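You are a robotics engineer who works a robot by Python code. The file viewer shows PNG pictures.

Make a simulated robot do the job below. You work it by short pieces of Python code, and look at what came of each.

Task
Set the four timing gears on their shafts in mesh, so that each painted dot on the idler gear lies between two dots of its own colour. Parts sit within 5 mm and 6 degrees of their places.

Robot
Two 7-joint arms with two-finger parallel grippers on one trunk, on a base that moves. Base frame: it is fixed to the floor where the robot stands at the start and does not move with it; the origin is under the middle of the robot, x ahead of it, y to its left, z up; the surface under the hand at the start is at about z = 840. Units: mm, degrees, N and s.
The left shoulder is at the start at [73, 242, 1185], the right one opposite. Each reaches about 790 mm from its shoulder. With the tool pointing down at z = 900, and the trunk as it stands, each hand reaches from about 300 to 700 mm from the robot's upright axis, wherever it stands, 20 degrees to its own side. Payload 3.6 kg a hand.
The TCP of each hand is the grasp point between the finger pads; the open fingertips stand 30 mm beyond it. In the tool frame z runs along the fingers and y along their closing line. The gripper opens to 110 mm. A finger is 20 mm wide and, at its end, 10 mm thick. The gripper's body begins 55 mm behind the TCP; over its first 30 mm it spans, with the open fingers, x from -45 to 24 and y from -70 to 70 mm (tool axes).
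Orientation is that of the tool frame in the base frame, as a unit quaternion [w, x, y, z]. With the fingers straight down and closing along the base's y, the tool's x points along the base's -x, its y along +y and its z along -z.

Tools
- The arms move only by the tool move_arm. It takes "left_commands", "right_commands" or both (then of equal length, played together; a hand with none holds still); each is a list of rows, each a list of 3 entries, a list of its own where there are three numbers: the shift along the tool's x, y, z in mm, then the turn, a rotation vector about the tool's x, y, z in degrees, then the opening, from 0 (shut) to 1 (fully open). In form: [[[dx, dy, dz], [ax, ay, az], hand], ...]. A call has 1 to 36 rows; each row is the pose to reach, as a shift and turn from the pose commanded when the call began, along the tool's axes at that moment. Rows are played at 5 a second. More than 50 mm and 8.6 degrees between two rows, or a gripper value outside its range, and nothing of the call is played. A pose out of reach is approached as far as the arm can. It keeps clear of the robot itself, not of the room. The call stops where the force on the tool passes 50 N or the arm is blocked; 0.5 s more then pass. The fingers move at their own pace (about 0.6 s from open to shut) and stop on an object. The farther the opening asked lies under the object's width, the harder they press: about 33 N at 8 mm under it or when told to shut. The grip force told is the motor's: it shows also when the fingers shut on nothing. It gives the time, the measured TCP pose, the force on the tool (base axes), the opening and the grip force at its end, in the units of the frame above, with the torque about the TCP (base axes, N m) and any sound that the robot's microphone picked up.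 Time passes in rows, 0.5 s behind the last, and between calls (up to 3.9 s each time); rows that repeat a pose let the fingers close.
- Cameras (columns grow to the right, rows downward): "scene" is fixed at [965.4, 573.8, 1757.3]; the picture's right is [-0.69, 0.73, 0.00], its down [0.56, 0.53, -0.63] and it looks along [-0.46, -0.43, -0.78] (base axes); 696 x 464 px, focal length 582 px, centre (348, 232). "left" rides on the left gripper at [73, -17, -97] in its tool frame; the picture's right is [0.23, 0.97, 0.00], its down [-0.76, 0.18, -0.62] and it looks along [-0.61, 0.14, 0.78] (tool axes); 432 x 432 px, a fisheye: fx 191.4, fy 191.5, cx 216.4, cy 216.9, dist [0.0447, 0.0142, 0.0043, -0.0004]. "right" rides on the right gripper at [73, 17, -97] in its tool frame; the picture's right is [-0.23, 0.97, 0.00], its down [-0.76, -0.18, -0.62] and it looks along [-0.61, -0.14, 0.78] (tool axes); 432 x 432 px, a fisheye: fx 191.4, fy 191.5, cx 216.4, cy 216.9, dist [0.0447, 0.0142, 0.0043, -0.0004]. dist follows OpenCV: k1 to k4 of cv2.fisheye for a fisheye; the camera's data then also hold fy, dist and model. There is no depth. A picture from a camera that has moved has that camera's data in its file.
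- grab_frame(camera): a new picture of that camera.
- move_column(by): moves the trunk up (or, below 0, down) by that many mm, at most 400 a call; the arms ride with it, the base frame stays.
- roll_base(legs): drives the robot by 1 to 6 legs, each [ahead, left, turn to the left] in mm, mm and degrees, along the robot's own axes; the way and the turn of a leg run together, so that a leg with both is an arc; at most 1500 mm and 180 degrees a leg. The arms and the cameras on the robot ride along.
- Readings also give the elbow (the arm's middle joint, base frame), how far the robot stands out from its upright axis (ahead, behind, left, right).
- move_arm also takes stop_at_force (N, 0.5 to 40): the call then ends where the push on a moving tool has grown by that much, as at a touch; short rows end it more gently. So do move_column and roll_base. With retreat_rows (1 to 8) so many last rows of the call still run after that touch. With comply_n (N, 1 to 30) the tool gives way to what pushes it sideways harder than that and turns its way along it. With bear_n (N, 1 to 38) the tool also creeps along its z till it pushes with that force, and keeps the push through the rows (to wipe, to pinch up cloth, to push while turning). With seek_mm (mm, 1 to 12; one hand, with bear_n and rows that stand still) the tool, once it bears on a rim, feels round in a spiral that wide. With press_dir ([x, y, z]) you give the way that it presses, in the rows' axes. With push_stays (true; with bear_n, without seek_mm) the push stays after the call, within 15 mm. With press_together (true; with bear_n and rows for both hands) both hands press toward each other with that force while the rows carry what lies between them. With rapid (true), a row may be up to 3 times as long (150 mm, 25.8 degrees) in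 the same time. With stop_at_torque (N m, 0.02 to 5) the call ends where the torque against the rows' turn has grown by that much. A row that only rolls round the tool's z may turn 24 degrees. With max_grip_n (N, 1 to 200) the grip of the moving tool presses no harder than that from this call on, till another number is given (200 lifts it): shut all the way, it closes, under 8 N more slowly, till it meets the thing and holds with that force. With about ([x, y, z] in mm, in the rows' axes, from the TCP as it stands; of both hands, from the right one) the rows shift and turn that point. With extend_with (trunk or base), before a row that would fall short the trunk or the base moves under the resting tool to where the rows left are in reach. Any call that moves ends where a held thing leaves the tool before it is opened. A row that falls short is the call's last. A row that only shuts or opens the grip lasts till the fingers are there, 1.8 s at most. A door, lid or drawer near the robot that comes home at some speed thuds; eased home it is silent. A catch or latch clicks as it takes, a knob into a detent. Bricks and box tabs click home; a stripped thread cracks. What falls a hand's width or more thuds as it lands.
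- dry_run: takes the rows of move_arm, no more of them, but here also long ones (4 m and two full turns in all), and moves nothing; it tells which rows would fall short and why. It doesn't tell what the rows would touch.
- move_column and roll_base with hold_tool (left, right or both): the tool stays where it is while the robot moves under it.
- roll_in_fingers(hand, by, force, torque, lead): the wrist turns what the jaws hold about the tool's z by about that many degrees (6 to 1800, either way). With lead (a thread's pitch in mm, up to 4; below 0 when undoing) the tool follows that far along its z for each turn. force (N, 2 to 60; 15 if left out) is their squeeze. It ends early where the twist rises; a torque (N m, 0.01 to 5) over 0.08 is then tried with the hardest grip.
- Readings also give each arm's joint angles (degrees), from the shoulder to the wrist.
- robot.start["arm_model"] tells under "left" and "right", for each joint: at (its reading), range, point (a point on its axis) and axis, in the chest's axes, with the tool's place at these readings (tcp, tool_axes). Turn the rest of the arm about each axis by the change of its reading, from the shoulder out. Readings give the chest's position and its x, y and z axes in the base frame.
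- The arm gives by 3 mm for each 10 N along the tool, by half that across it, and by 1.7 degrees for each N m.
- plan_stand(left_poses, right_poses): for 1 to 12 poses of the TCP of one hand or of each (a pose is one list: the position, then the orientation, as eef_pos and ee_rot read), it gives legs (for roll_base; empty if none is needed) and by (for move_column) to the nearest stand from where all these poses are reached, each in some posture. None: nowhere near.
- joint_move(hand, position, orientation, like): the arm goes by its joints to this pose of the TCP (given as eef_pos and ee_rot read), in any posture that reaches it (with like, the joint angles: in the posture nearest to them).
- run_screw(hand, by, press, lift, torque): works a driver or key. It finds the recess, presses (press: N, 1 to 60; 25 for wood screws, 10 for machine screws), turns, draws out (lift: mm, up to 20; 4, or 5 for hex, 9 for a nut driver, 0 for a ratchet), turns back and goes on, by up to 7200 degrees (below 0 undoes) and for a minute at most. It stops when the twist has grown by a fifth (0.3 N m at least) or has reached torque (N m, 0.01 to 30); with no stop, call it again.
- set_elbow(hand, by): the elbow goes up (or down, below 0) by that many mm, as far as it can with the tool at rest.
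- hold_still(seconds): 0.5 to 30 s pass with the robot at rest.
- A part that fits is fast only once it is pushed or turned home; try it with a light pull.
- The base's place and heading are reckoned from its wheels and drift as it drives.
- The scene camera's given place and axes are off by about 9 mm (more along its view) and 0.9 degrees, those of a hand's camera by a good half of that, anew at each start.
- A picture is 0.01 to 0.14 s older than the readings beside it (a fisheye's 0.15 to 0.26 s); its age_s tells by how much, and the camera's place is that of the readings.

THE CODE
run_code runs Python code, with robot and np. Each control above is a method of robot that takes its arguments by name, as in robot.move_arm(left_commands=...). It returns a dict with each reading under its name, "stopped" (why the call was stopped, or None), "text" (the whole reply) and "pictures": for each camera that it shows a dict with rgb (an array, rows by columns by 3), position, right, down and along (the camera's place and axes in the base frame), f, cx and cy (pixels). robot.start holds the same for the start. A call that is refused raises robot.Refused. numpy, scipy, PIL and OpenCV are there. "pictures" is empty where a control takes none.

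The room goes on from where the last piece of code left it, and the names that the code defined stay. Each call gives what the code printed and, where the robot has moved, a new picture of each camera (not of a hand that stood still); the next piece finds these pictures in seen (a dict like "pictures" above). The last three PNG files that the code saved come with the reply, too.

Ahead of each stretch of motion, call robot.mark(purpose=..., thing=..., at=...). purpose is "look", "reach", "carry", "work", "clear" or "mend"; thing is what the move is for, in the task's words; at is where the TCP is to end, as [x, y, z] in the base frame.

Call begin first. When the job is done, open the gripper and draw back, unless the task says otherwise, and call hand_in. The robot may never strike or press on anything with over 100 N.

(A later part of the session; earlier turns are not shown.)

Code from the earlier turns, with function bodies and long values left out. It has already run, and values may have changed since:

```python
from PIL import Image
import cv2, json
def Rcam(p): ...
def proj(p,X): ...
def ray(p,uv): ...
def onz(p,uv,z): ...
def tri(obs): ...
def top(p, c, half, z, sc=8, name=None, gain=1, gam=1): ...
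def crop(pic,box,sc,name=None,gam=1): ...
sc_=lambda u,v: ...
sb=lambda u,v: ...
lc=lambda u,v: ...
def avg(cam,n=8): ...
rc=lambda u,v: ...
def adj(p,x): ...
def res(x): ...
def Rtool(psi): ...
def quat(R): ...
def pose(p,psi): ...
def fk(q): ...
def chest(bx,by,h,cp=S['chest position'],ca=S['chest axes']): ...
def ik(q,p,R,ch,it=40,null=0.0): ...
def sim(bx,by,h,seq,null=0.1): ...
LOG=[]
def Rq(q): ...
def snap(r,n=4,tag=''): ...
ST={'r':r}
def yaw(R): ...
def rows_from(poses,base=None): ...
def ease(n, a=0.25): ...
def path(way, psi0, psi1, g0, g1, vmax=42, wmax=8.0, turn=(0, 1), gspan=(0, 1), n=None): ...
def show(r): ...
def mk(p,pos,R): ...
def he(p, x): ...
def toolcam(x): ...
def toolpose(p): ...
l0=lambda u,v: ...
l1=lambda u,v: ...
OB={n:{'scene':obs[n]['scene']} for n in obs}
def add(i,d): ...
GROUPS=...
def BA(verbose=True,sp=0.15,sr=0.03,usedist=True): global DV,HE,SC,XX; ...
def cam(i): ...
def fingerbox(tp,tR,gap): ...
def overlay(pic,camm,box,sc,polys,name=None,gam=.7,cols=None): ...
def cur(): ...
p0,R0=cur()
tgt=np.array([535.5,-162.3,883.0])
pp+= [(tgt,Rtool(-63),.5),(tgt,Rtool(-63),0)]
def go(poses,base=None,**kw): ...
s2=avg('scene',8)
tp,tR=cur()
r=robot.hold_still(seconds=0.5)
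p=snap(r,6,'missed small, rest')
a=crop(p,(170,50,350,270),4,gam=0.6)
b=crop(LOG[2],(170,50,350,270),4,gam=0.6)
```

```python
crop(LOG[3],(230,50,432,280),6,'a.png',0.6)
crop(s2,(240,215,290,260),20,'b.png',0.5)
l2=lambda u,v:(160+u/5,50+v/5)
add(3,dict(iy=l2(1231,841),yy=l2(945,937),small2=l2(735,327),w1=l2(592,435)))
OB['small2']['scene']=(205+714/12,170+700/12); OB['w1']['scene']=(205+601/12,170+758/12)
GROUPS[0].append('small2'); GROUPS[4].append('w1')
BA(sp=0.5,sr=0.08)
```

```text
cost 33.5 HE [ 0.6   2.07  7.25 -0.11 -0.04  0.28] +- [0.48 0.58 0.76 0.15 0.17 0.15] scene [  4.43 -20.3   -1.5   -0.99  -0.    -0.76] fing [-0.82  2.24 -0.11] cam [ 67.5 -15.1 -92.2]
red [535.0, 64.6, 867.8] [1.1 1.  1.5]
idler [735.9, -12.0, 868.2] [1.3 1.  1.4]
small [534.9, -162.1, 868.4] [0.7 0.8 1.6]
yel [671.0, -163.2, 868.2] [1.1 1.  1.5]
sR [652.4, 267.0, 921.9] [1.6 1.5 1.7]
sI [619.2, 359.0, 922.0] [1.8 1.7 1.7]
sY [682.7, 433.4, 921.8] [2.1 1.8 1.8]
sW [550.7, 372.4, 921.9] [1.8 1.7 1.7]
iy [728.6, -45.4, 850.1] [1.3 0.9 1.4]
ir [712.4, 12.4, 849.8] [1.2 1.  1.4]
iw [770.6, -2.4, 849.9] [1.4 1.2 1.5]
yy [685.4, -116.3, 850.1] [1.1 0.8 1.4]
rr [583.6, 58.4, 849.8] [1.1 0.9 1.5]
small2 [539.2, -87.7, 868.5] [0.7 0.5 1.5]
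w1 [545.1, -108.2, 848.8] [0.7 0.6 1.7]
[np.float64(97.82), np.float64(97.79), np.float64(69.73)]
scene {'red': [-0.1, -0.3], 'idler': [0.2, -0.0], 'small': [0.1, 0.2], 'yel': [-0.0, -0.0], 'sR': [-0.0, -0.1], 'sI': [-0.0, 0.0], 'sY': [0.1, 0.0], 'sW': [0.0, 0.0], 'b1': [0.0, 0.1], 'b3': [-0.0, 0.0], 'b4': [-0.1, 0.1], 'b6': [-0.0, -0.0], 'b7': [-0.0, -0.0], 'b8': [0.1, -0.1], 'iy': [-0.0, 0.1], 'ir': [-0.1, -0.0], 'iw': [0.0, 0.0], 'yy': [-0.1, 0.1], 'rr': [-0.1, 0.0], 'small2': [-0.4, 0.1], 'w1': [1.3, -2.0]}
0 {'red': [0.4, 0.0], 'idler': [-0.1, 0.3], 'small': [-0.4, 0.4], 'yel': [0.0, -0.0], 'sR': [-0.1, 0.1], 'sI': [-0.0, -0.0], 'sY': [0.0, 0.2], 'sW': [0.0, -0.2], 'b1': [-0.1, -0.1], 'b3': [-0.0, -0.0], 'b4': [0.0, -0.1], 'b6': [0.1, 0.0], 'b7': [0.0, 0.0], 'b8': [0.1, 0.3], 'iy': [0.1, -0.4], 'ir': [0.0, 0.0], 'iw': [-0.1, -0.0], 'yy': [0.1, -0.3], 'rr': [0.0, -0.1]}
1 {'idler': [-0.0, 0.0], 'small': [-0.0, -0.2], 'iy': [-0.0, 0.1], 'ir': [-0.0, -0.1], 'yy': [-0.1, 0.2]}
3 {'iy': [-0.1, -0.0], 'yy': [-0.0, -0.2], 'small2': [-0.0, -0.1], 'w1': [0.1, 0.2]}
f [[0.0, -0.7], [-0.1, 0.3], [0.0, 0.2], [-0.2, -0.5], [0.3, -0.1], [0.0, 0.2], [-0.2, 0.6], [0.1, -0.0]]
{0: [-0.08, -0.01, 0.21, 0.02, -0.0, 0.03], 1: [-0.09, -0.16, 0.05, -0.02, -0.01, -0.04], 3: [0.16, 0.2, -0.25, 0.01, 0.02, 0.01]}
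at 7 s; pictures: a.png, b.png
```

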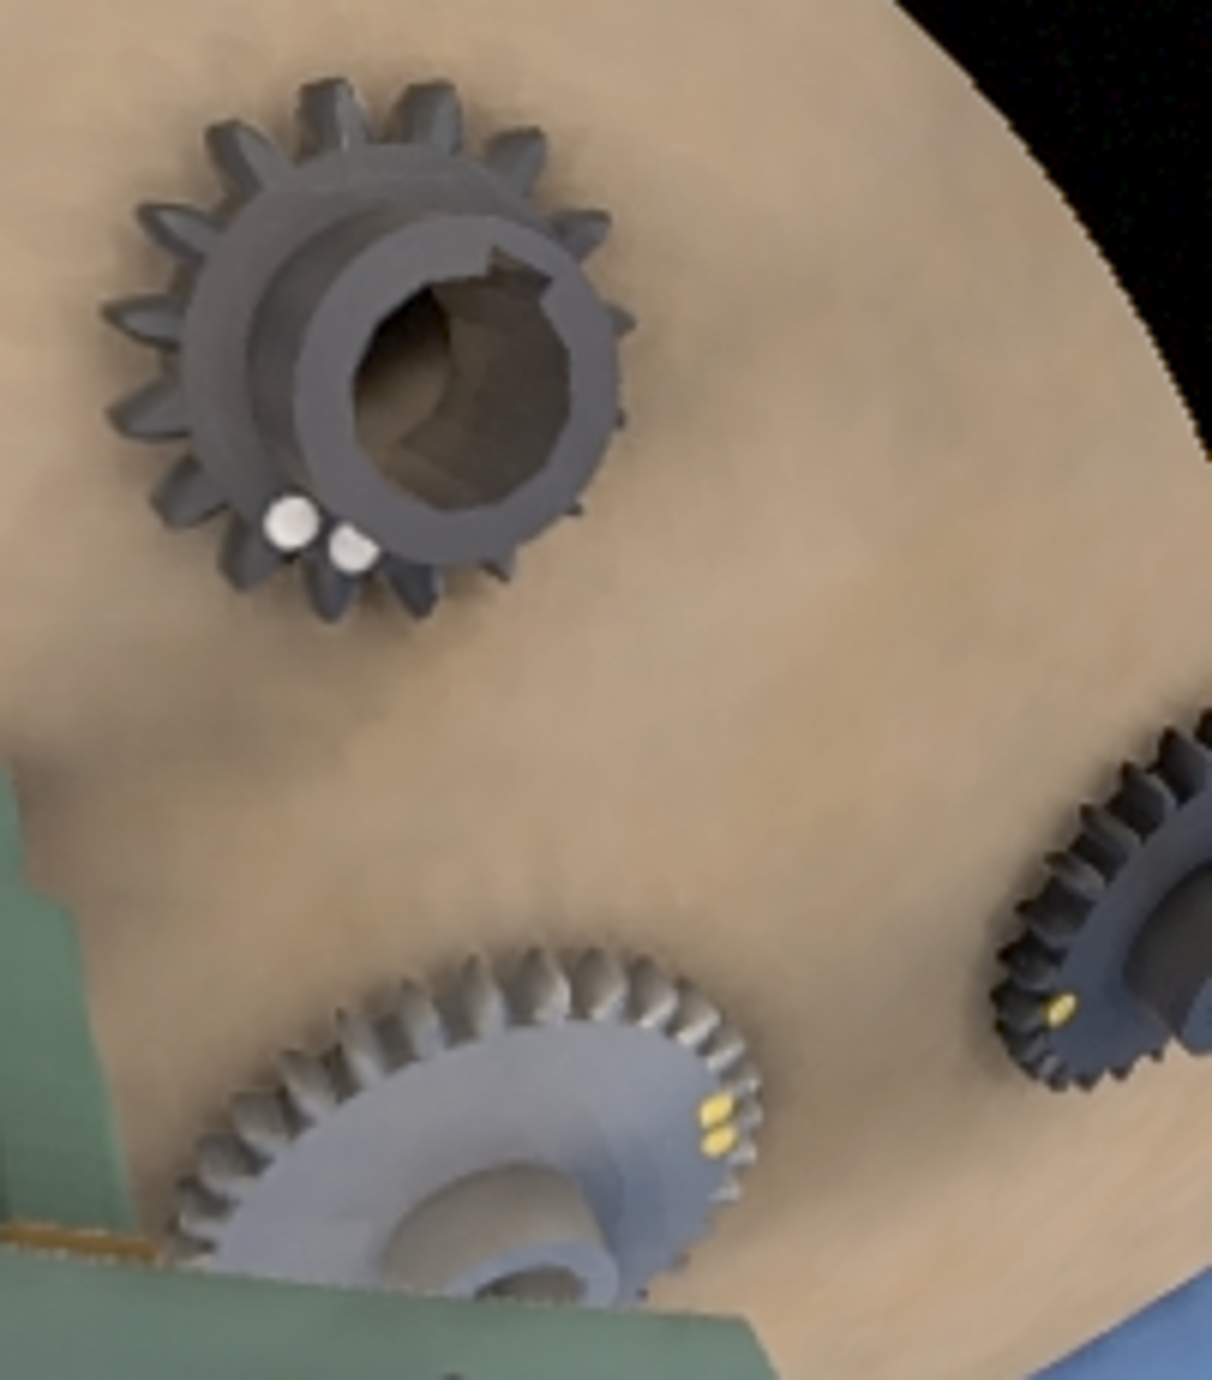

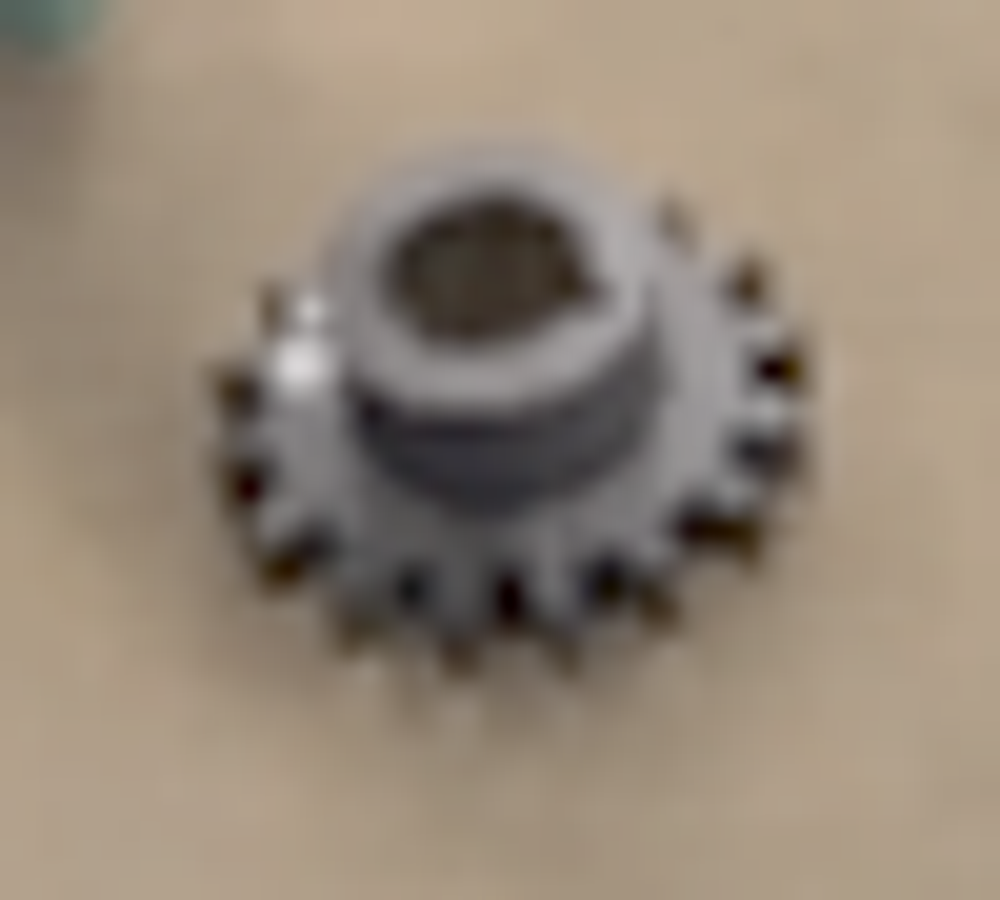

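```python
l3=lambda u,v:(230+u/6,50+v/6)
add(3,dict(iy=l3(1060,1009),yy=l3(717,1125),small2=l3(461,391),w1=l3(353,547)))
OB['small2']['scene']=(240+486/20,215+270/20); OB['w1']['scene']=(240+299/20,215+364/20)
BA(False,sp=0.5,sr=0.08)
def grid(im,c,half,sc,circs=(),rays=()):
    im=im.copy(); m=half*sc
    for rr in circs: cv2.circle(im,(int(m*16),int(m*16)),int(rr*sc*16),(255,0,255),1,cv2.LINE_AA,4)
    for a in rays:
        a=np.radians(a); cv2.line(im,(int(m),int(m)),(int(m-np.sin(a)*m),int(m-np.cos(a)*m)),(0,255,255),1,cv2.LINE_AA)
    return im
c=XX['small2']
a=grid(top(cam(3),c,36,c[2],10,gam=.6),c,36,10,(11,17),(112.85,)); b=grid(top(cam(3),c,36,XX['iy'][2],10,gam=.6),c,36,10,(17,23.6,31.5),(-67.15,))
Image.fromarray(np.hstack([a,b])).save('a.png')
```

```text
cost 17.1 HE [ 0.42  1.96  7.26 -0.14  0.02  0.3 ] +- [0.47 0.57 0.76 0.14 0.17 0.15] scene [  2.76 -20.62  -0.37  -0.92  -0.1   -0.7 ] fing [-0.82  2.23 -0.1 ] cam [ 67.5 -15.3 -92.1]
red [535.3, 64.8, 867.5] [1.  0.9 1.5]
idler [736.4, -11.7, 868.1] [1.2 1.  1.4]
small [535.3, -162.1, 868.0] [0.6 0.7 1.5]
yel [671.5, -163.0, 867.8] [1.  1.  1.5]
sR [652.5, 267.3, 922.3] [1.6 1.5 1.7]
sI [619.2, 359.3, 922.4] [1.8 1.6 1.7]
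sY [682.6, 433.7, 922.3] [2.1 1.8 1.7]
sW [550.8, 372.5, 922.4] [1.8 1.7 1.7]
iy [729.0, -45.0, 850.3] [1.2 0.9 1.4]
ir [712.7, 12.8, 850.0] [1.2 1.  1.4]
iw [771.1, -1.9, 850.2] [1.3 1.2 1.5]
yy [685.9, -116.1, 850.2] [1.1 0.8 1.4]
rr [584.0, 58.7, 850.1] [1.1 0.9 1.5]
small2 [539.1, -87.7, 867.7] [0.7 0.5 1.4]
w1 [551.8, -105.1, 850.1] [0.7 0.5 1.5]
[np.float64(97.8), np.float64(97.76), np.float64(69.71)]
at 7 s; pictures: a.png
```

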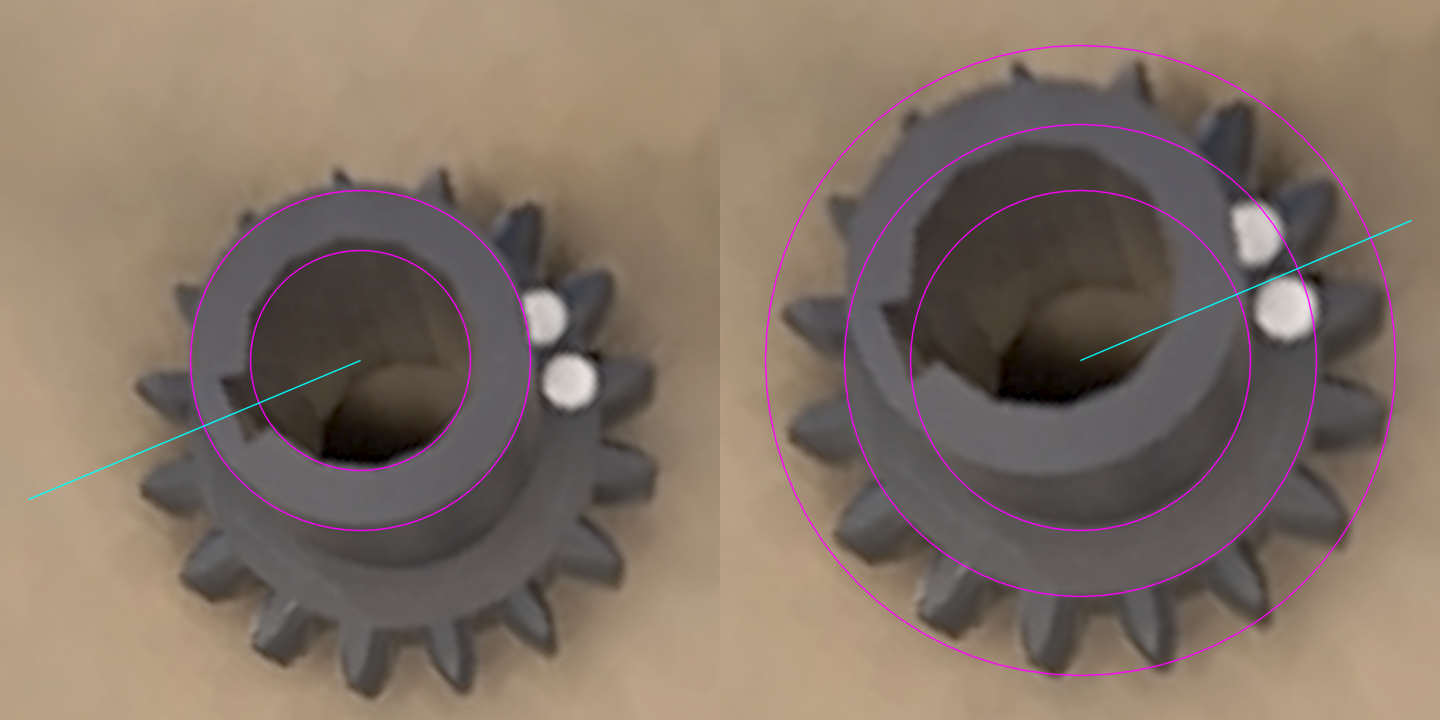

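```python
p0,R0=cur()
tgt=np.array([539.7,-87.7,906.0])
robot.mark(purpose="mend",thing="small timing gear (white dots)",at=tgt.tolist())
pp=path([p0,p0+[0,0,45],[tgt[0],tgt[1]-15,930],tgt],yaw(R0),-65,.62,.62,vmax=22)
print([x[0].round().tolist() for x in pp])
r=go(pp)
p=snap(r,6,'above small 2')
c=np.array([539.7,-87.7,867.7])
a=grid(top(he(p,HE),c,45,c[2],8,gam=.6),c,45,8,(11,17),(114.5,)); b=grid(top(he(p,HE),c,45,850.2,8,gam=.6),c,45,8,(17,23.6,31.5),(-65.5,))
Image.fromarray(np.hstack([a,b])).save('a.png')
```

```text
[[536.0, -163.0, 893.0], [537.0, -153.0, 911.0], [538.0, -134.0, 920.0], [539.0, -113.0, 921.0], [540.0, -94.0, 913.0], [540.0, -88.0, 906.0]]
stopped None t 8.8 pos [540.0, -87.0, 905.5] yaw -65.25 zax [ 0.0011  0.0017 -1.    ] F [-0.6, 0.3, -0.5] T [0.0, 0.02, 0.01] gap 67.8 grip 0.1 q [94.3, 41.5, -101.6, 112.5, 109.4, -93.4, 65.2]
cam-derived [539.88 -86.77 905.03] -65.32 [ 4.0e-04  3.1e-03 -1.0e+00] []
4 cam in tool [ 73.43 -17.02 -96.25] sd 2.36
at 9 s; pictures: scene, left, a.png
```

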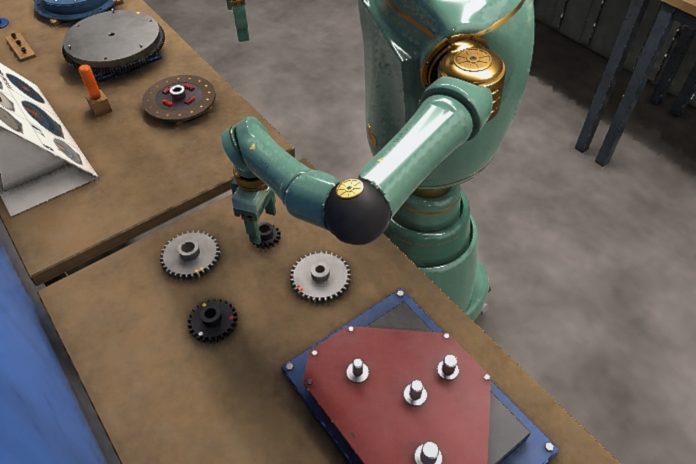

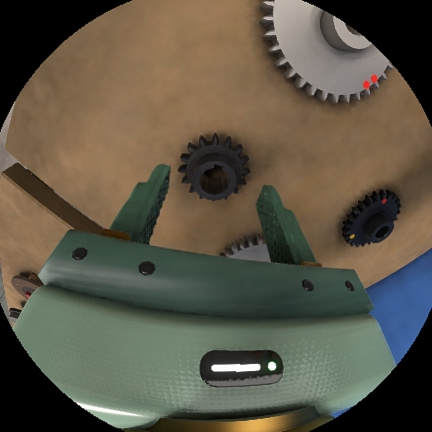

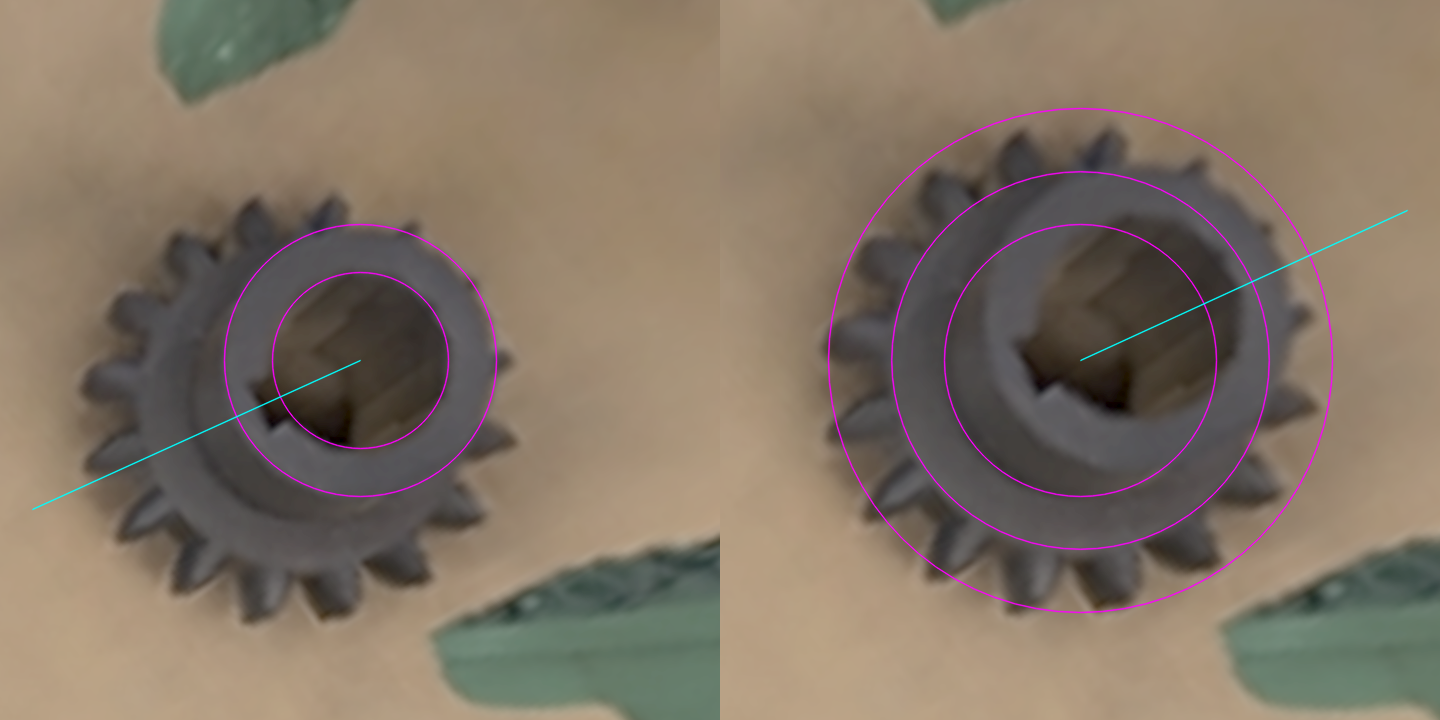

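```python
p0,R0=cur()
tgt=np.array([539.5,-87.7,884.0])
robot.mark(purpose="reach",thing="small timing gear (white dots)",at=tgt.tolist())
pp=path([p0,tgt],yaw(R0),-65,.62,.62,vmax=8)
r=go(pp,stop_at_force=6)
p=snap(r,3,'at small')
if r['stopped'] is None:
    p0,R0=cur()
    r=go([(p0,R0,0)]*3,max_grip_n=35)
    p=snap(r,6,'grip small')
crop(p,(150,120,290,260),8,'a.png',0.6);
```

```text
stopped None t 10.1 pos [539.3, -88.2, 884.6] yaw -64.78 zax [-6.0e-04  2.8e-03 -1.0e+00] F [-0.2, -0.2, -0.2] T [0.0, -0.04, -0.01] gap 67.8 grip 0.0 q [91.5, 40.7, -102.1, 111.1, 106.1, -91.5, 65.1]
cam-derived [538.21 -88.61 884.4 ] -64.78 [-0.001   0.0043 -1.    ] []
5 cam in tool [ 73.24 -18.29 -96.51] sd 1.6
stopped None t 11.3 pos [539.6, -88.4, 884.4] yaw -64.93 zax [ 5.0e-04  4.4e-03 -1.0e+00] F [0.3, 0.0, 0.8] T [0.07, -0.04, -0.03] gap 33.6 grip 32.8 q [91.5, 40.7, -102.1, 111.0, 106.1, -91.5, 64.9]
cam-derived [538.55 -88.75 884.2 ] -64.81 [-0.0013  0.0041 -1.    ] []
6 cam in tool [ 73.35 -18.19 -96.46] sd 2.9
at 11 s; pictures: scene, left, a.png
```

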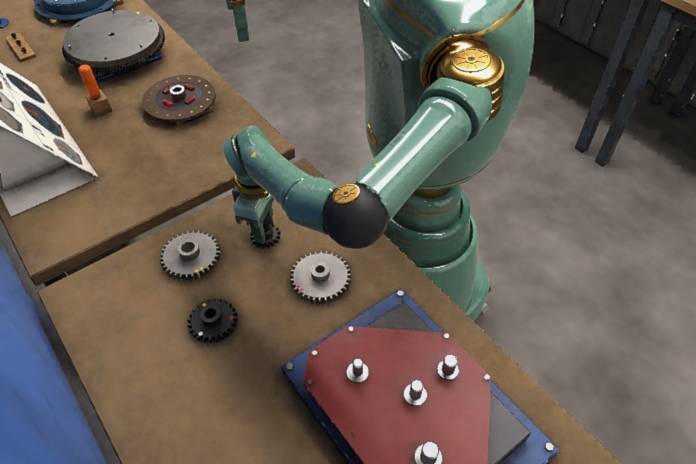

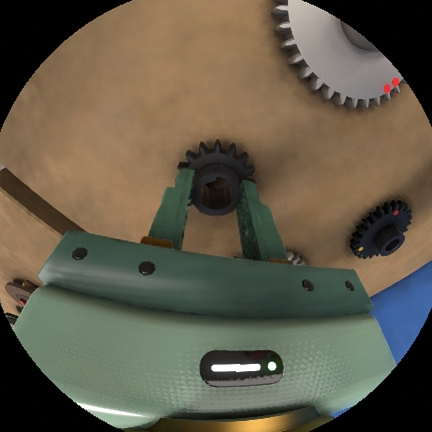

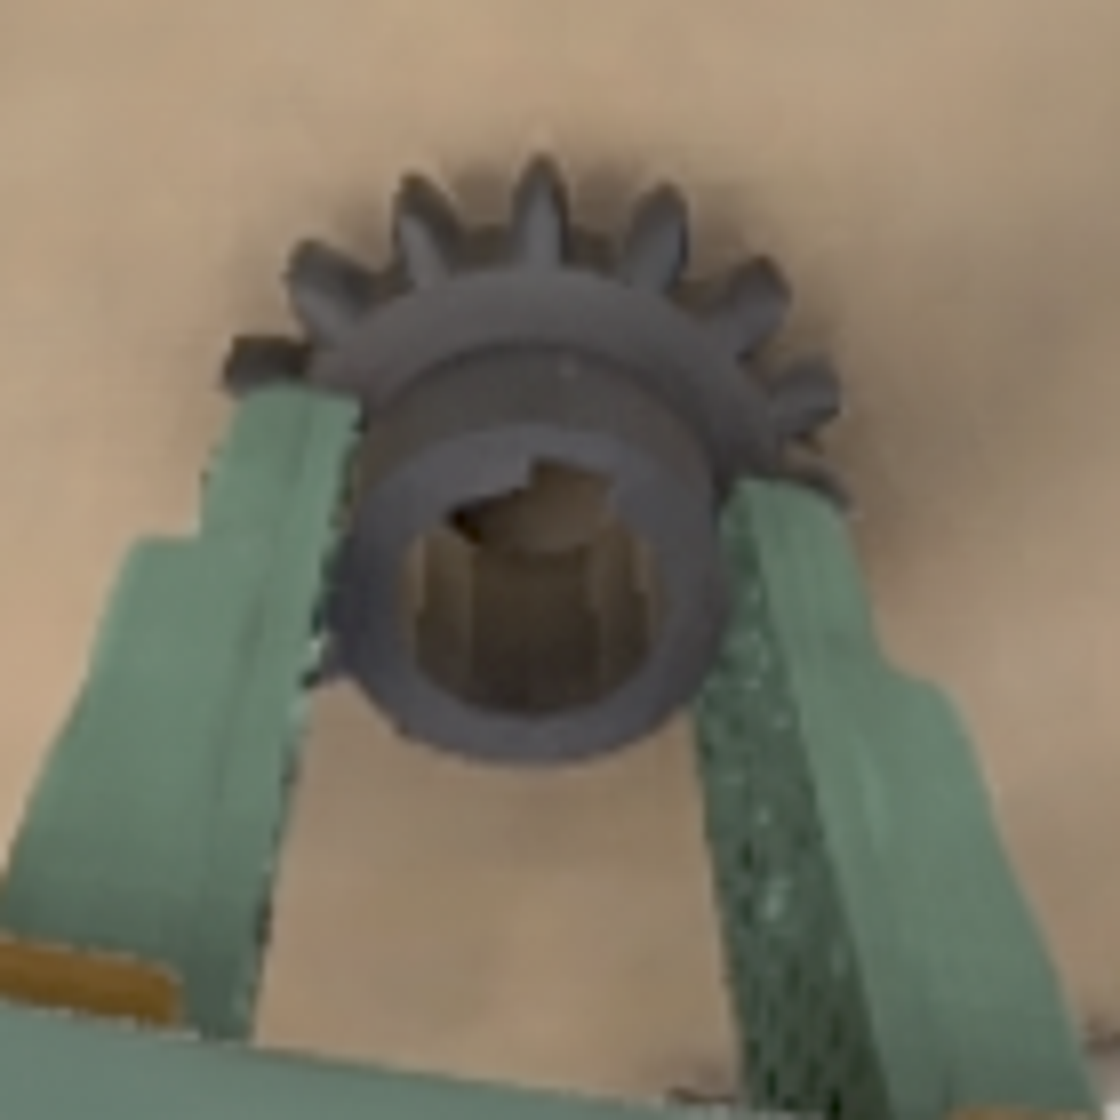

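```python
p0,R0=cur()
tgt=np.array([577,327,988.0])
robot.mark(purpose="carry",thing="small timing gear (white dots)",at=tgt.tolist())
pp=path([p0,p0+[0,0,140],[570,100,1015],tgt],yaw(R0),-11,0,0,vmax=44,turn=(0.1,1))
print(len(pp),robot.dry_run(left_commands=rows_from(pp))['text'])
r=go(pp+[pp[-1]])
p=snap(r,8,'before sW')
crop(p,(170,70,400,280),6,'a.png',0.7);
```

```text
14 every row is in reach
stopped None t 14.8 pos [579.4, 329.5, 985.3] yaw -11.14 zax [-0.0022 -0.0018 -1.    ] F [0.3, 0.2, -2.9] T [0.0, 0.01, 0.02] gap 33.6 grip 33.5 q [110.8, 115.0, -98.5, 118.5, 125.7, -116.3, 61.9]
cam-derived [577.83 329.8  986.25] -11.08 [-0.002  -0.0021 -1.    ] []
7 cam in tool [ 74.91 -17.17 -97.53] sd 3.36
at 15 s; pictures: scene, left, a.png
```

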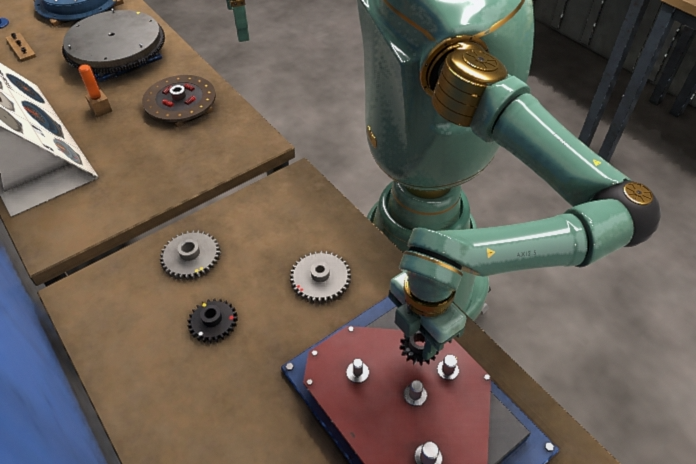

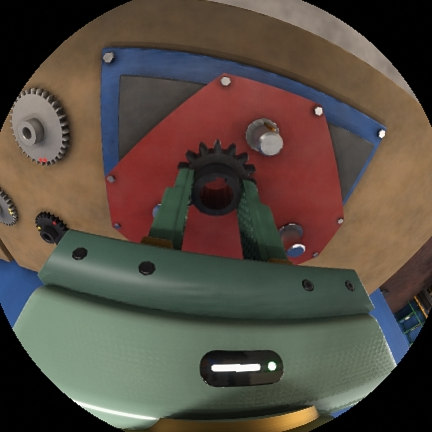

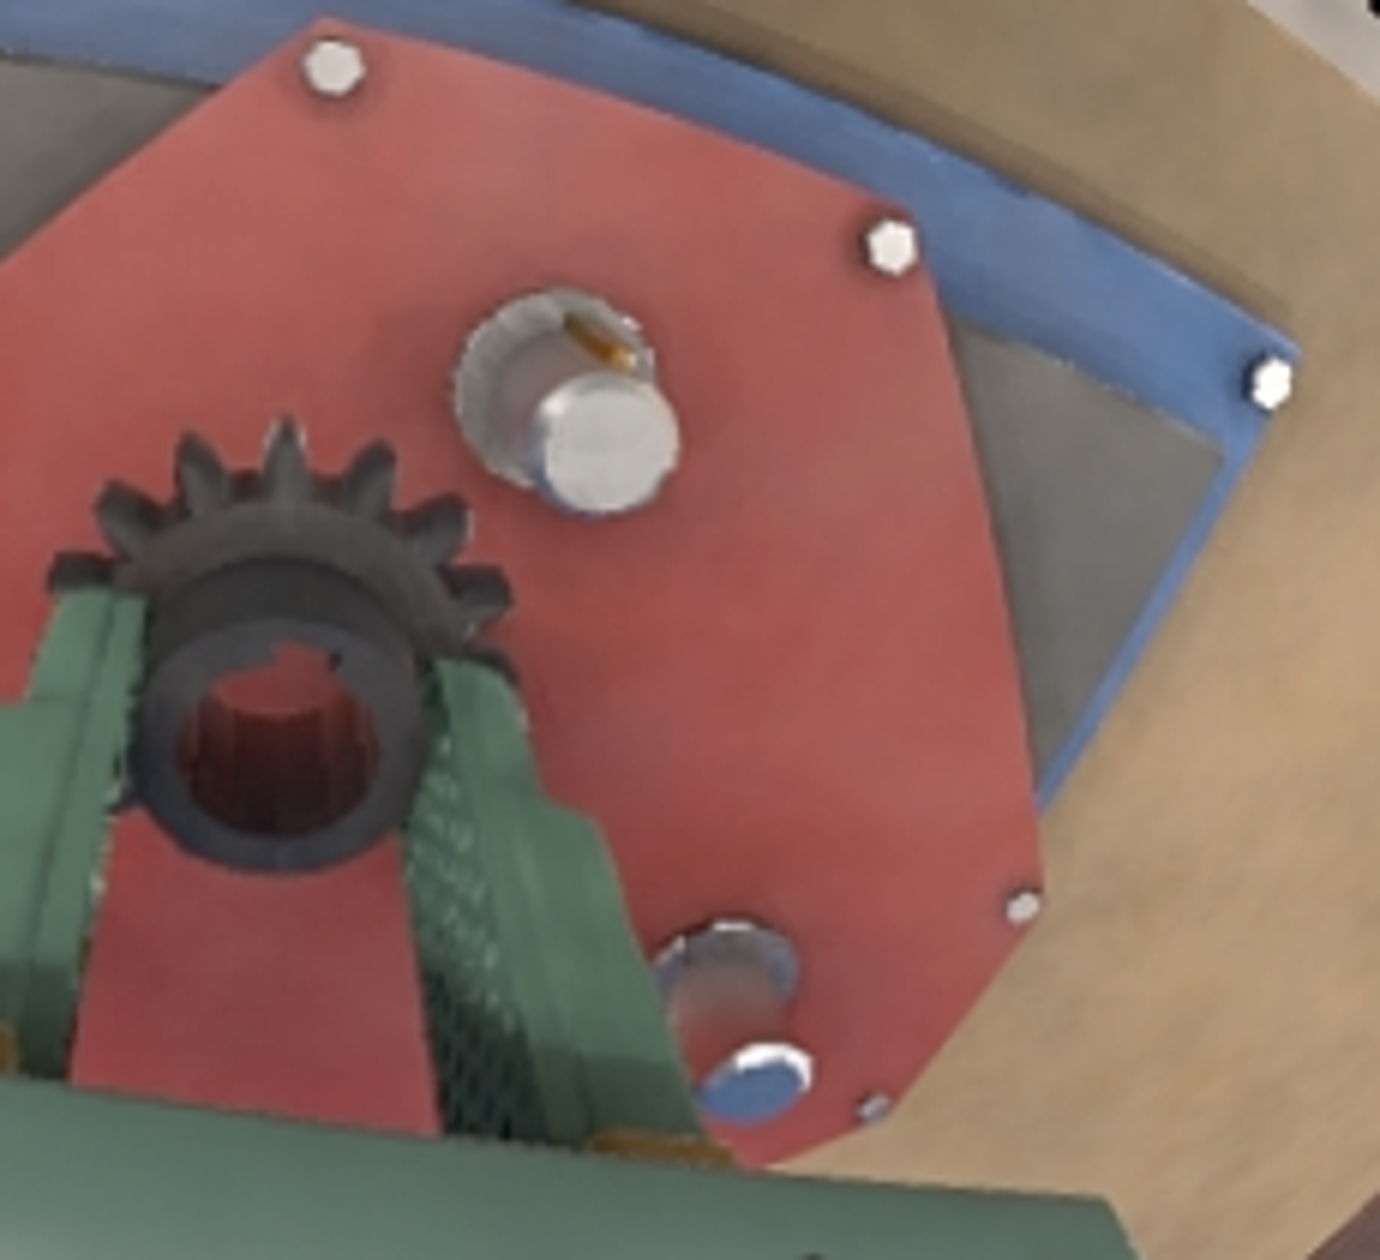

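```python
crop(LOG[7],(0,40,170,260),6,'a.png',0.7)
crop(LOG[7],(235,108,295,168),18,'b.png',0.8)
crop(LOG[4],(300,0,432,260),5,'c.png',0.7);
```

```text
at 15 s; pictures: a.png, b.png, c.png
```

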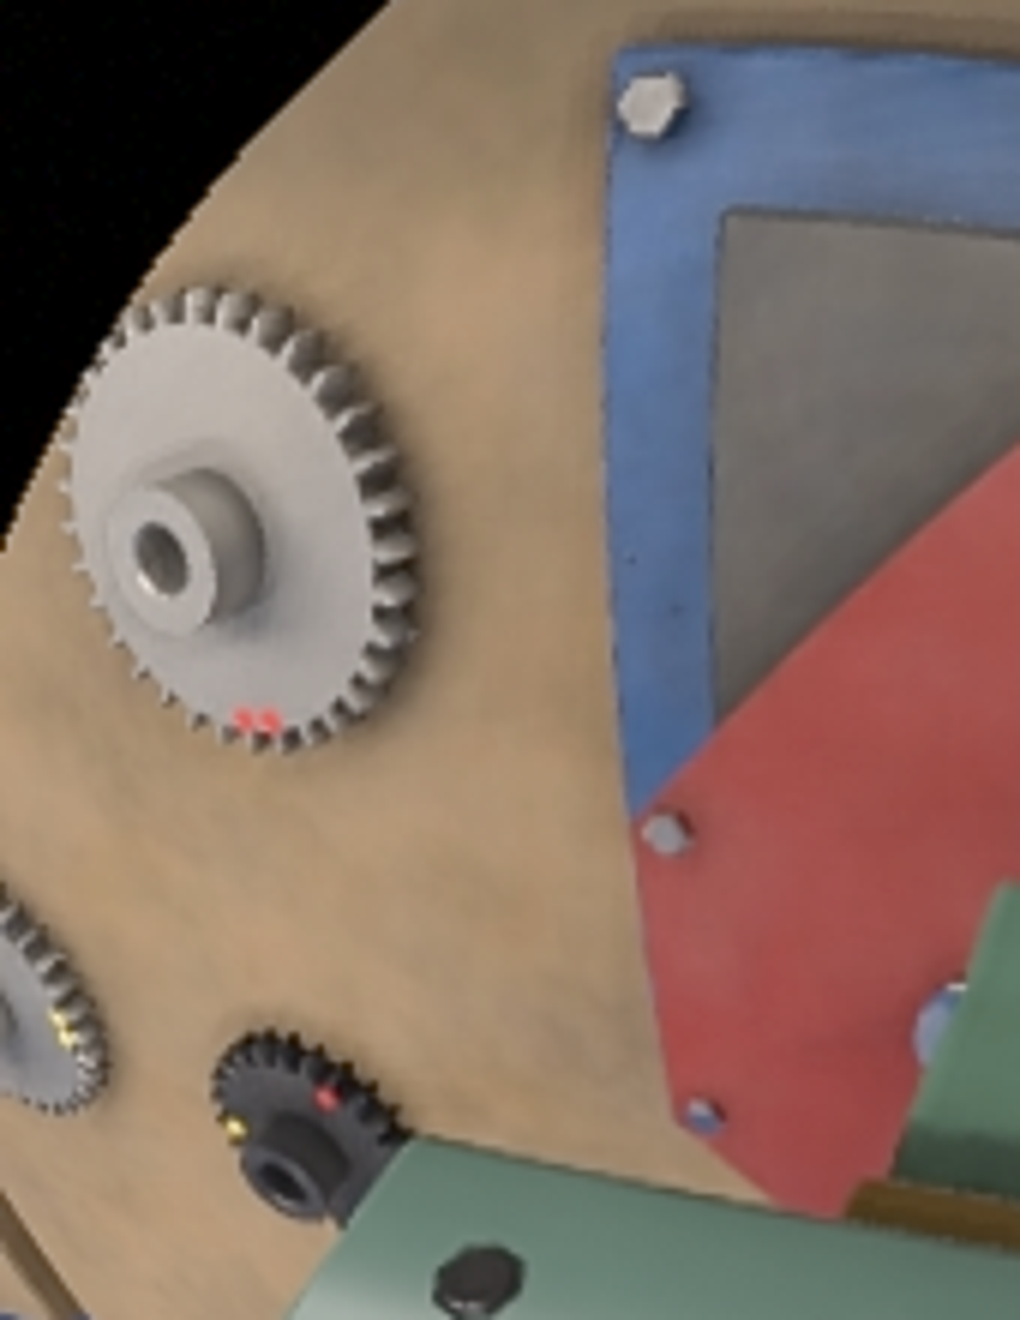

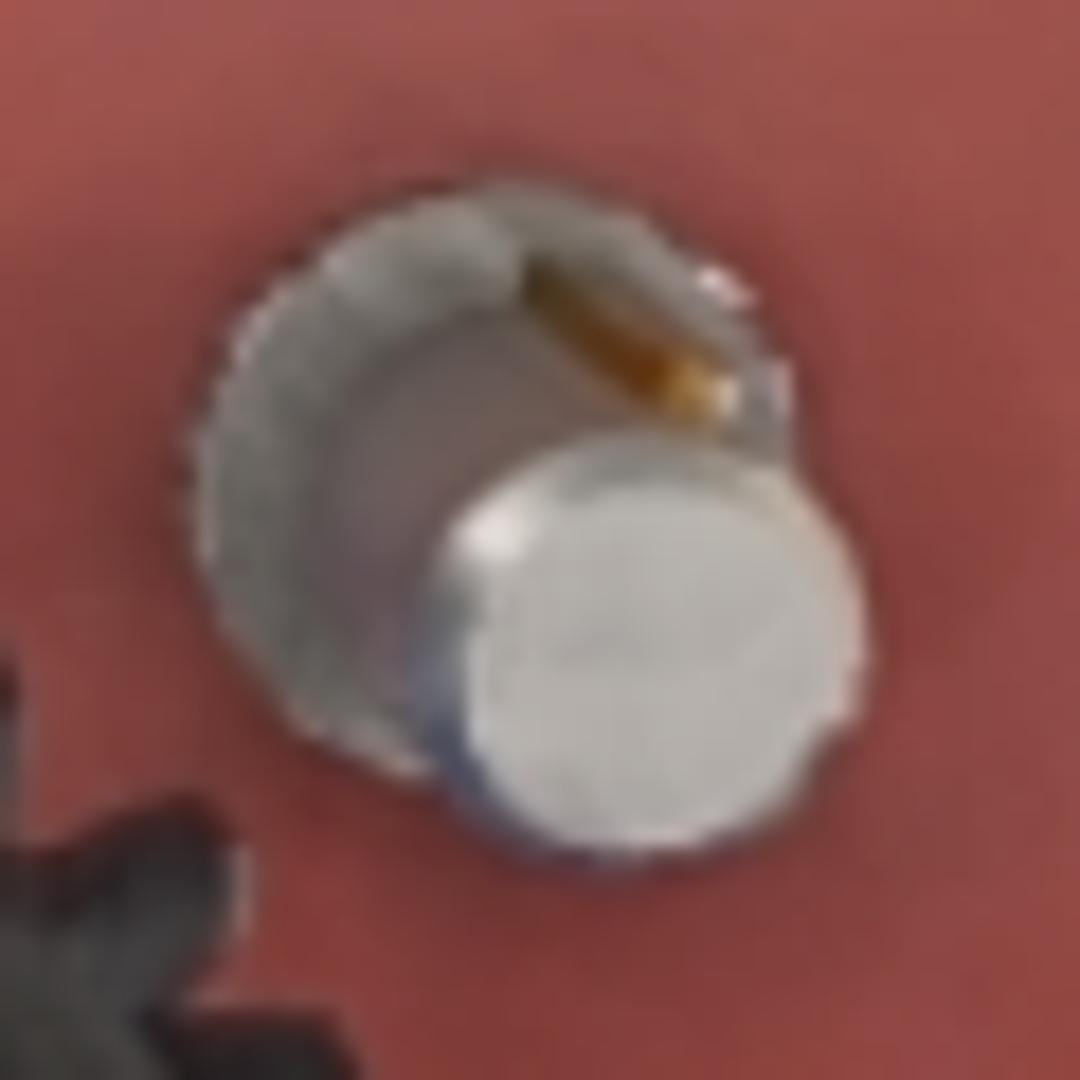

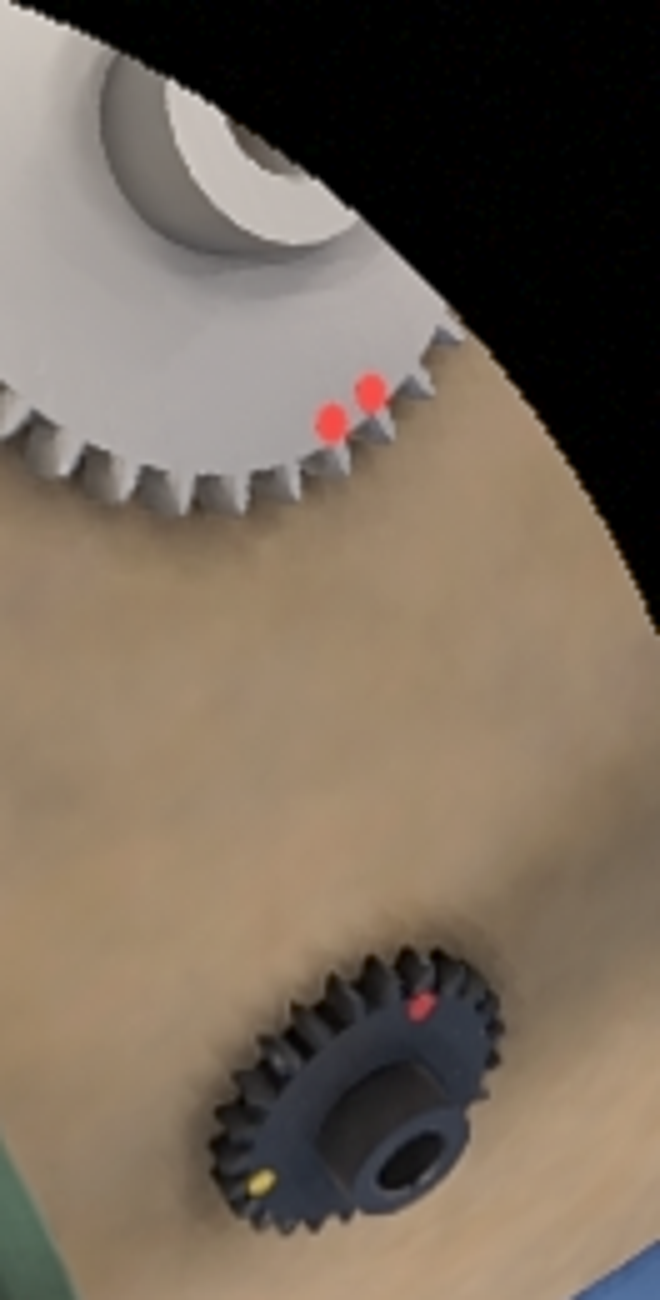

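```python
a7=lambda u,v:(u/6,40+v/6); b7=lambda u,v:(170+u/6,70+v/6)
add(7,dict(b1=a7(650,104),b3=a7(665,834),b6=a7(700,1114),red=a7(160,559),rr=a7(257,720),ir=a7(327,1098),iy=a7(234,1128),idler=a7(281,1184),yy=a7(63,1030),
  b4=b7(333,67),b5=b7(892,246),b2=b7(1272,383),sW=(235+665/18,108+667/18),sY=b7(755,1087),b9=b7(1023,907),b10=b7(874,1108)))
add(0,dict(b9=l0(1294,493),b10=l0(1236,544),b5=l0(1333,376)))
OB['b5'].pop(0)
GROUPS[2]+=['b9','b10']
add(4,dict(rr=l1(351,408),ir=l1(421,1006),iy=l1(261,1182),idler=l1(413,1160)))
OB['small2'][4]=tuple(proj(he(LOG[4],HE),np.array([539.4,-87.7,867.7]))); OB['small2'].pop(4)
BA(True,sp=0.5,sr=0.08)
```

```text
cost 280.5 HE [ 0.14  2.07  7.08 -0.1   0.09  0.5 ] +- [0.28 0.54 0.77 0.11 0.09 0.09] scene [  7.83 -19.99   3.8   -0.82  -0.05  -0.88] fing [-0.8   2.3  -0.07] cam [ 67.5 -15.6 -92.4]
red [536.1, 66.3, 866.8] [0.6 0.6 1.1]
idler [738.3, -10.6, 867.6] [0.8 0.6 1.1]
small [535.5, -161.8, 867.3] [0.6 0.7 1.2]
yel [672.4, -162.7, 867.2] [0.8 0.8 1.2]
sR [654.7, 269.5, 923.3] [0.8 0.7 1.2]
sI [621.8, 361.8, 923.5] [0.8 0.8 1.2]
sY [685.7, 436.1, 923.7] [0.9 0.8 1.2]
sW [553.5, 375.6, 923.8] [0.7 0.7 1.2]
iy [730.4, -44.6, 849.9] [0.8 0.6 1.1]
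ir [714.5, 13.7, 849.6] [0.7 0.6 1.1]
iw [772.8, -1.3, 849.7] [0.9 0.8 1.2]
yy [687.1, -115.8, 849.6] [0.8 0.6 1.1]
rr [584.9, 59.8, 849.3] [0.5 0.5 1.1]
small2 [539.5, -87.1, 867.0] [0.5 0.5 1.2]
w1 [552.1, -104.6, 849.4] [0.6 0.5 1.2]
[np.float64(98.01), np.float64(98.0), np.float64(69.67)]
scene {'red': [-0.0, -0.1], 'idler': [0.2, 0.4], 'small': [0.0, 0.1], 'yel': [0.0, 0.1], 'sR': [0.1, -0.1], 'sI': [-0.0, 0.0], 'sY': [-0.1, -0.1], 'sW': [0.0, 0.2], 'b1': [0.1, 0.1], 'b2': [0.1, 0.0], 'b3': [-0.1, -0.1], 'b4': [-0.1, 0.2], 'b5': [-0.0, 0.1], 'b6': [-0.0, -0.3], 'b7': [0.0, 0.0], 'b8': [0.1, -0.1], 'iy': [-0.0, -0.0], 'ir': [-0.2, 0.0], 'iw': [0.0, 0.1], 'yy': [-0.2, 0.0], 'rr': [-0.1, -0.0], 'small2': [0.0, -0.1], 'w1': [0.0, -0.1]}
0 {'red': [0.2, -0.1], 'idler': [0.1, 0.3], 'small': [-0.7, 0.3], 'yel': [-0.1, -0.0], 'sR': [0.1, 0.3], 'sI': [-0.0, 0.2], 'sY': [-0.1, 0.5], 'sW': [0.2, 0.2], 'b1': [-0.1, 0.0], 'b3': [-0.2, 0.0], 'b4': [-0.2, -0.0], 'b6': [-0.2, -0.0], 'b7': [-0.1, -0.0], 'b8': [0.1, 0.3], 'iy': [0.1, -0.3], 'ir': [0.0, 0.1], 'iw': [-0.1, -0.0], 'yy': [-0.1, -0.2], 'rr': [-0.1, -0.2], 'b9': [7.4, -22.8], 'b10': [11.1, -9.9]}
1 {'idler': [-0.0, -0.2], 'small': [0.1, -0.2], 'iy': [-0.0, 0.1], 'ir': [-0.0, -0.0], 'yy': [0.0, 0.3]}
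3 {'iy': [-0.2, -0.0], 'yy': [0.1, -0.2], 'small2': [0.0, 0.0], 'w1': [0.0, 0.0]}
4 {'idler': [-0.2, 0.2], 'iy': [0.2, 0.0], 'ir': [0.0, -0.2], 'rr': [0.1, -0.0]}
7 {'red': [-0.1, 0.1], 'idler': [-0.1, -0.0], 'sY': [0.2, -0.2], 'sW': [-0.1, -0.3], 'b1': [-0.1, -0.0], 'b2': [-0.2, 0.0], 'b3': [0.2, -0.1], 'b4': [0.0, -0.1], 'b5': [-0.0, -0.0], 'b6': [0.3, 0.1], 'iy': [0.2, -0.1], 'ir': [-0.1, 0.0], 'yy': [-0.1, -0.2], 'rr': [-0.0, 0.1], 'b9': [-0.2, 0.3], 'b10': [-0.2, 0.4]}
f [[0.0, -0.5], [-0.1, 0.5], [0.0, 0.1], [-0.1, -0.6], [0.3, 0.1], [0.1, 0.5], [-0.3, 0.4], [0.0, -0.2]]
{0: [0.05, -0.35, 0.88, 0.06, -0.05, 0.04], 1: [0.02, 0.17, -0.02, 0.0, -0.01, -0.01], 3: [0.0, 0.37, -0.52, 0.01, 0.06, 0.01], 4: [0.12, 0.13, 0.21, 0.02, -0.02, -0.0], 7: [-0.21, -0.31, -0.38, -0.05, 0.01, -0.08]}
at 15 s; pictures: none, as the robot has not moved
```

```python
add(0,dict(b9=l0(1333,376),b10=l0(1294,493)))
BA(True,sp=0.5,sr=0.08)
c=XX['sW']
ims=[grid(top(cam(7),c,24,z,14,gam=.8),c,24,14,cs,(168.6,)) for z,cs in [(c[2],(9.5,11)),(c[2]-8,(11,13)),(c[2]-31,(11,17))]]
def intool(p):
    q=toolcam(HE); q['rgb']=p['rgb']; return q
def ttop(p,c,half,z,sc,gam=.6):
    # tool-frame view: up=+x(tool), right=+y(tool)
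    q=intool(p); M=np.diag([1.,-1,-1]); q=mk(q,M@q['position'],M@Rcam(q))
    return top(q,[c[0],-c[1]],half,-z,sc,gam=gam)
ims2=[grid(ttop(LOG[7],[0,0],33.6,z,10),0,33.6,10,cs,(0,)) for z,cs in [(16.8,(11.2,17)),(34.6,(17,23.6,31.5)),(47,(11.2,))]]
Image.fromarray(np.vstack([np.hstack(ims),np.hstack(ims2)])).save('a.png')
```

```text
cost 29.3 HE [ 0.32  2.09  7.13 -0.09  0.03  0.49] +- [0.27 0.54 0.76 0.11 0.09 0.09] scene [  8.09 -20.61   4.59  -0.78  -0.06  -0.89] fing [-0.8   2.28 -0.06] cam [ 67.4 -15.4 -92.3]
red [536.2, 66.1, 866.6] [0.6 0.6 1.1]
idler [738.4, -10.8, 867.4] [0.8 0.6 1.1]
small [535.5, -162.0, 867.1] [0.6 0.6 1.2]
yel [672.4, -163.1, 867.0] [0.8 0.8 1.2]
sR [654.8, 269.2, 923.0] [0.8 0.7 1.2]
sI [621.8, 361.6, 923.2] [0.8 0.8 1.2]
sY [685.7, 436.0, 923.3] [0.9 0.8 1.2]
sW [553.5, 375.6, 923.5] [0.7 0.7 1.2]
iy [730.5, -44.9, 849.7] [0.8 0.6 1.1]
ir [714.6, 13.4, 849.4] [0.7 0.6 1.1]
iw [773.0, -1.6, 849.5] [0.9 0.8 1.2]
yy [687.2, -116.1, 849.5] [0.8 0.6 1.1]
rr [585.0, 59.7, 849.2] [0.5 0.5 1.1]
small2 [539.6, -87.2, 866.9] [0.5 0.5 1.2]
w1 [552.2, -104.8, 849.2] [0.6 0.5 1.2]
[np.float64(98.05), np.float64(98.05), np.float64(69.77)]
scene {'red': [-0.0, -0.1], 'idler': [0.2, 0.4], 'small': [0.1, 0.1], 'yel': [0.0, 0.0], 'sR': [0.1, -0.1], 'sI': [-0.1, 0.1], 'sY': [-0.1, -0.0], 'sW': [0.0, 0.3], 'b1': [0.0, 0.1], 'b2': [0.1, -0.0], 'b3': [-0.1, -0.1], 'b4': [-0.1, 0.1], 'b5': [-0.0, -0.0], 'b6': [-0.0, -0.3], 'b7': [-0.0, 0.0], 'b8': [0.1, -0.1], 'iy': [-0.0, -0.0], 'ir': [-0.2, 0.0], 'iw': [0.0, 0.0], 'yy': [-0.2, 0.0], 'rr': [-0.1, -0.0], 'small2': [0.0, -0.1], 'w1': [0.0, -0.1]}
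0 {'red': [0.2, -0.1], 'idler': [0.1, 0.3], 'small': [-0.7, 0.4], 'yel': [-0.0, 0.0], 'sR': [0.1, 0.2], 'sI': [0.1, 0.1], 'sY': [0.1, 0.3], 'sW': [0.3, 0.0], 'b1': [-0.1, -0.1], 'b3': [-0.1, -0.0], 'b4': [-0.0, -0.2], 'b6': [-0.1, -0.1], 'b7': [0.0, -0.0], 'b8': [0.1, 0.3], 'iy': [0.1, -0.3], 'ir': [0.1, 0.1], 'iw': [-0.1, 0.0], 'yy': [0.0, -0.1], 'rr': [-0.1, -0.2], 'b9': [-0.1, 0.1], 'b10': [-0.1, -0.2]}
1 {'idler': [-0.0, -0.2], 'small': [0.1, -0.2], 'iy': [-0.0, 0.1], 'ir': [-0.0, 0.0], 'yy': [0.0, 0.3]}
3 {'iy': [-0.2, -0.0], 'yy': [0.1, -0.2], 'small2': [0.0, 0.0], 'w1': [0.0, 0.0]}
4 {'idler': [-0.2, 0.2], 'iy': [0.2, 0.0], 'ir': [0.0, -0.2], 'rr': [0.1, -0.0]}
7 {'red': [-0.1, 0.1], 'idler': [-0.1, -0.1], 'sY': [0.0, -0.2], 'sW': [-0.1, -0.2], 'b1': [-0.0, 0.0], 'b2': [-0.1, 0.0], 'b3': [0.1, 0.0], 'b4': [-0.0, 0.0], 'b5': [0.0, 0.0], 'b6': [0.2, 0.2], 'iy': [0.2, -0.1], 'ir': [-0.2, 0.0], 'yy': [-0.1, -0.3], 'rr': [-0.0, 0.1], 'b9': [0.0, -0.0], 'b10': [0.0, 0.2]}
f [[-0.0, -0.5], [-0.1, 0.5], [0.0, 0.1], [-0.1, -0.6], [0.3, 0.1], [0.1, 0.5], [-0.2, 0.4], [0.1, -0.2]]
{0: [0.08, -0.06, 0.88, 0.04, -0.05, 0.0], 1: [0.04, 0.11, 0.02, 0.0, -0.02, -0.01], 3: [-0.01, 0.26, -0.5, 0.01, 0.06, 0.01], 4: [0.12, 0.05, 0.23, 0.01, -0.02, -0.01], 7: [-0.25, -0.36, -0.48, -0.04, 0.03, -0.01]}
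at 15 s; pictures: none, as the robot has not moved
```

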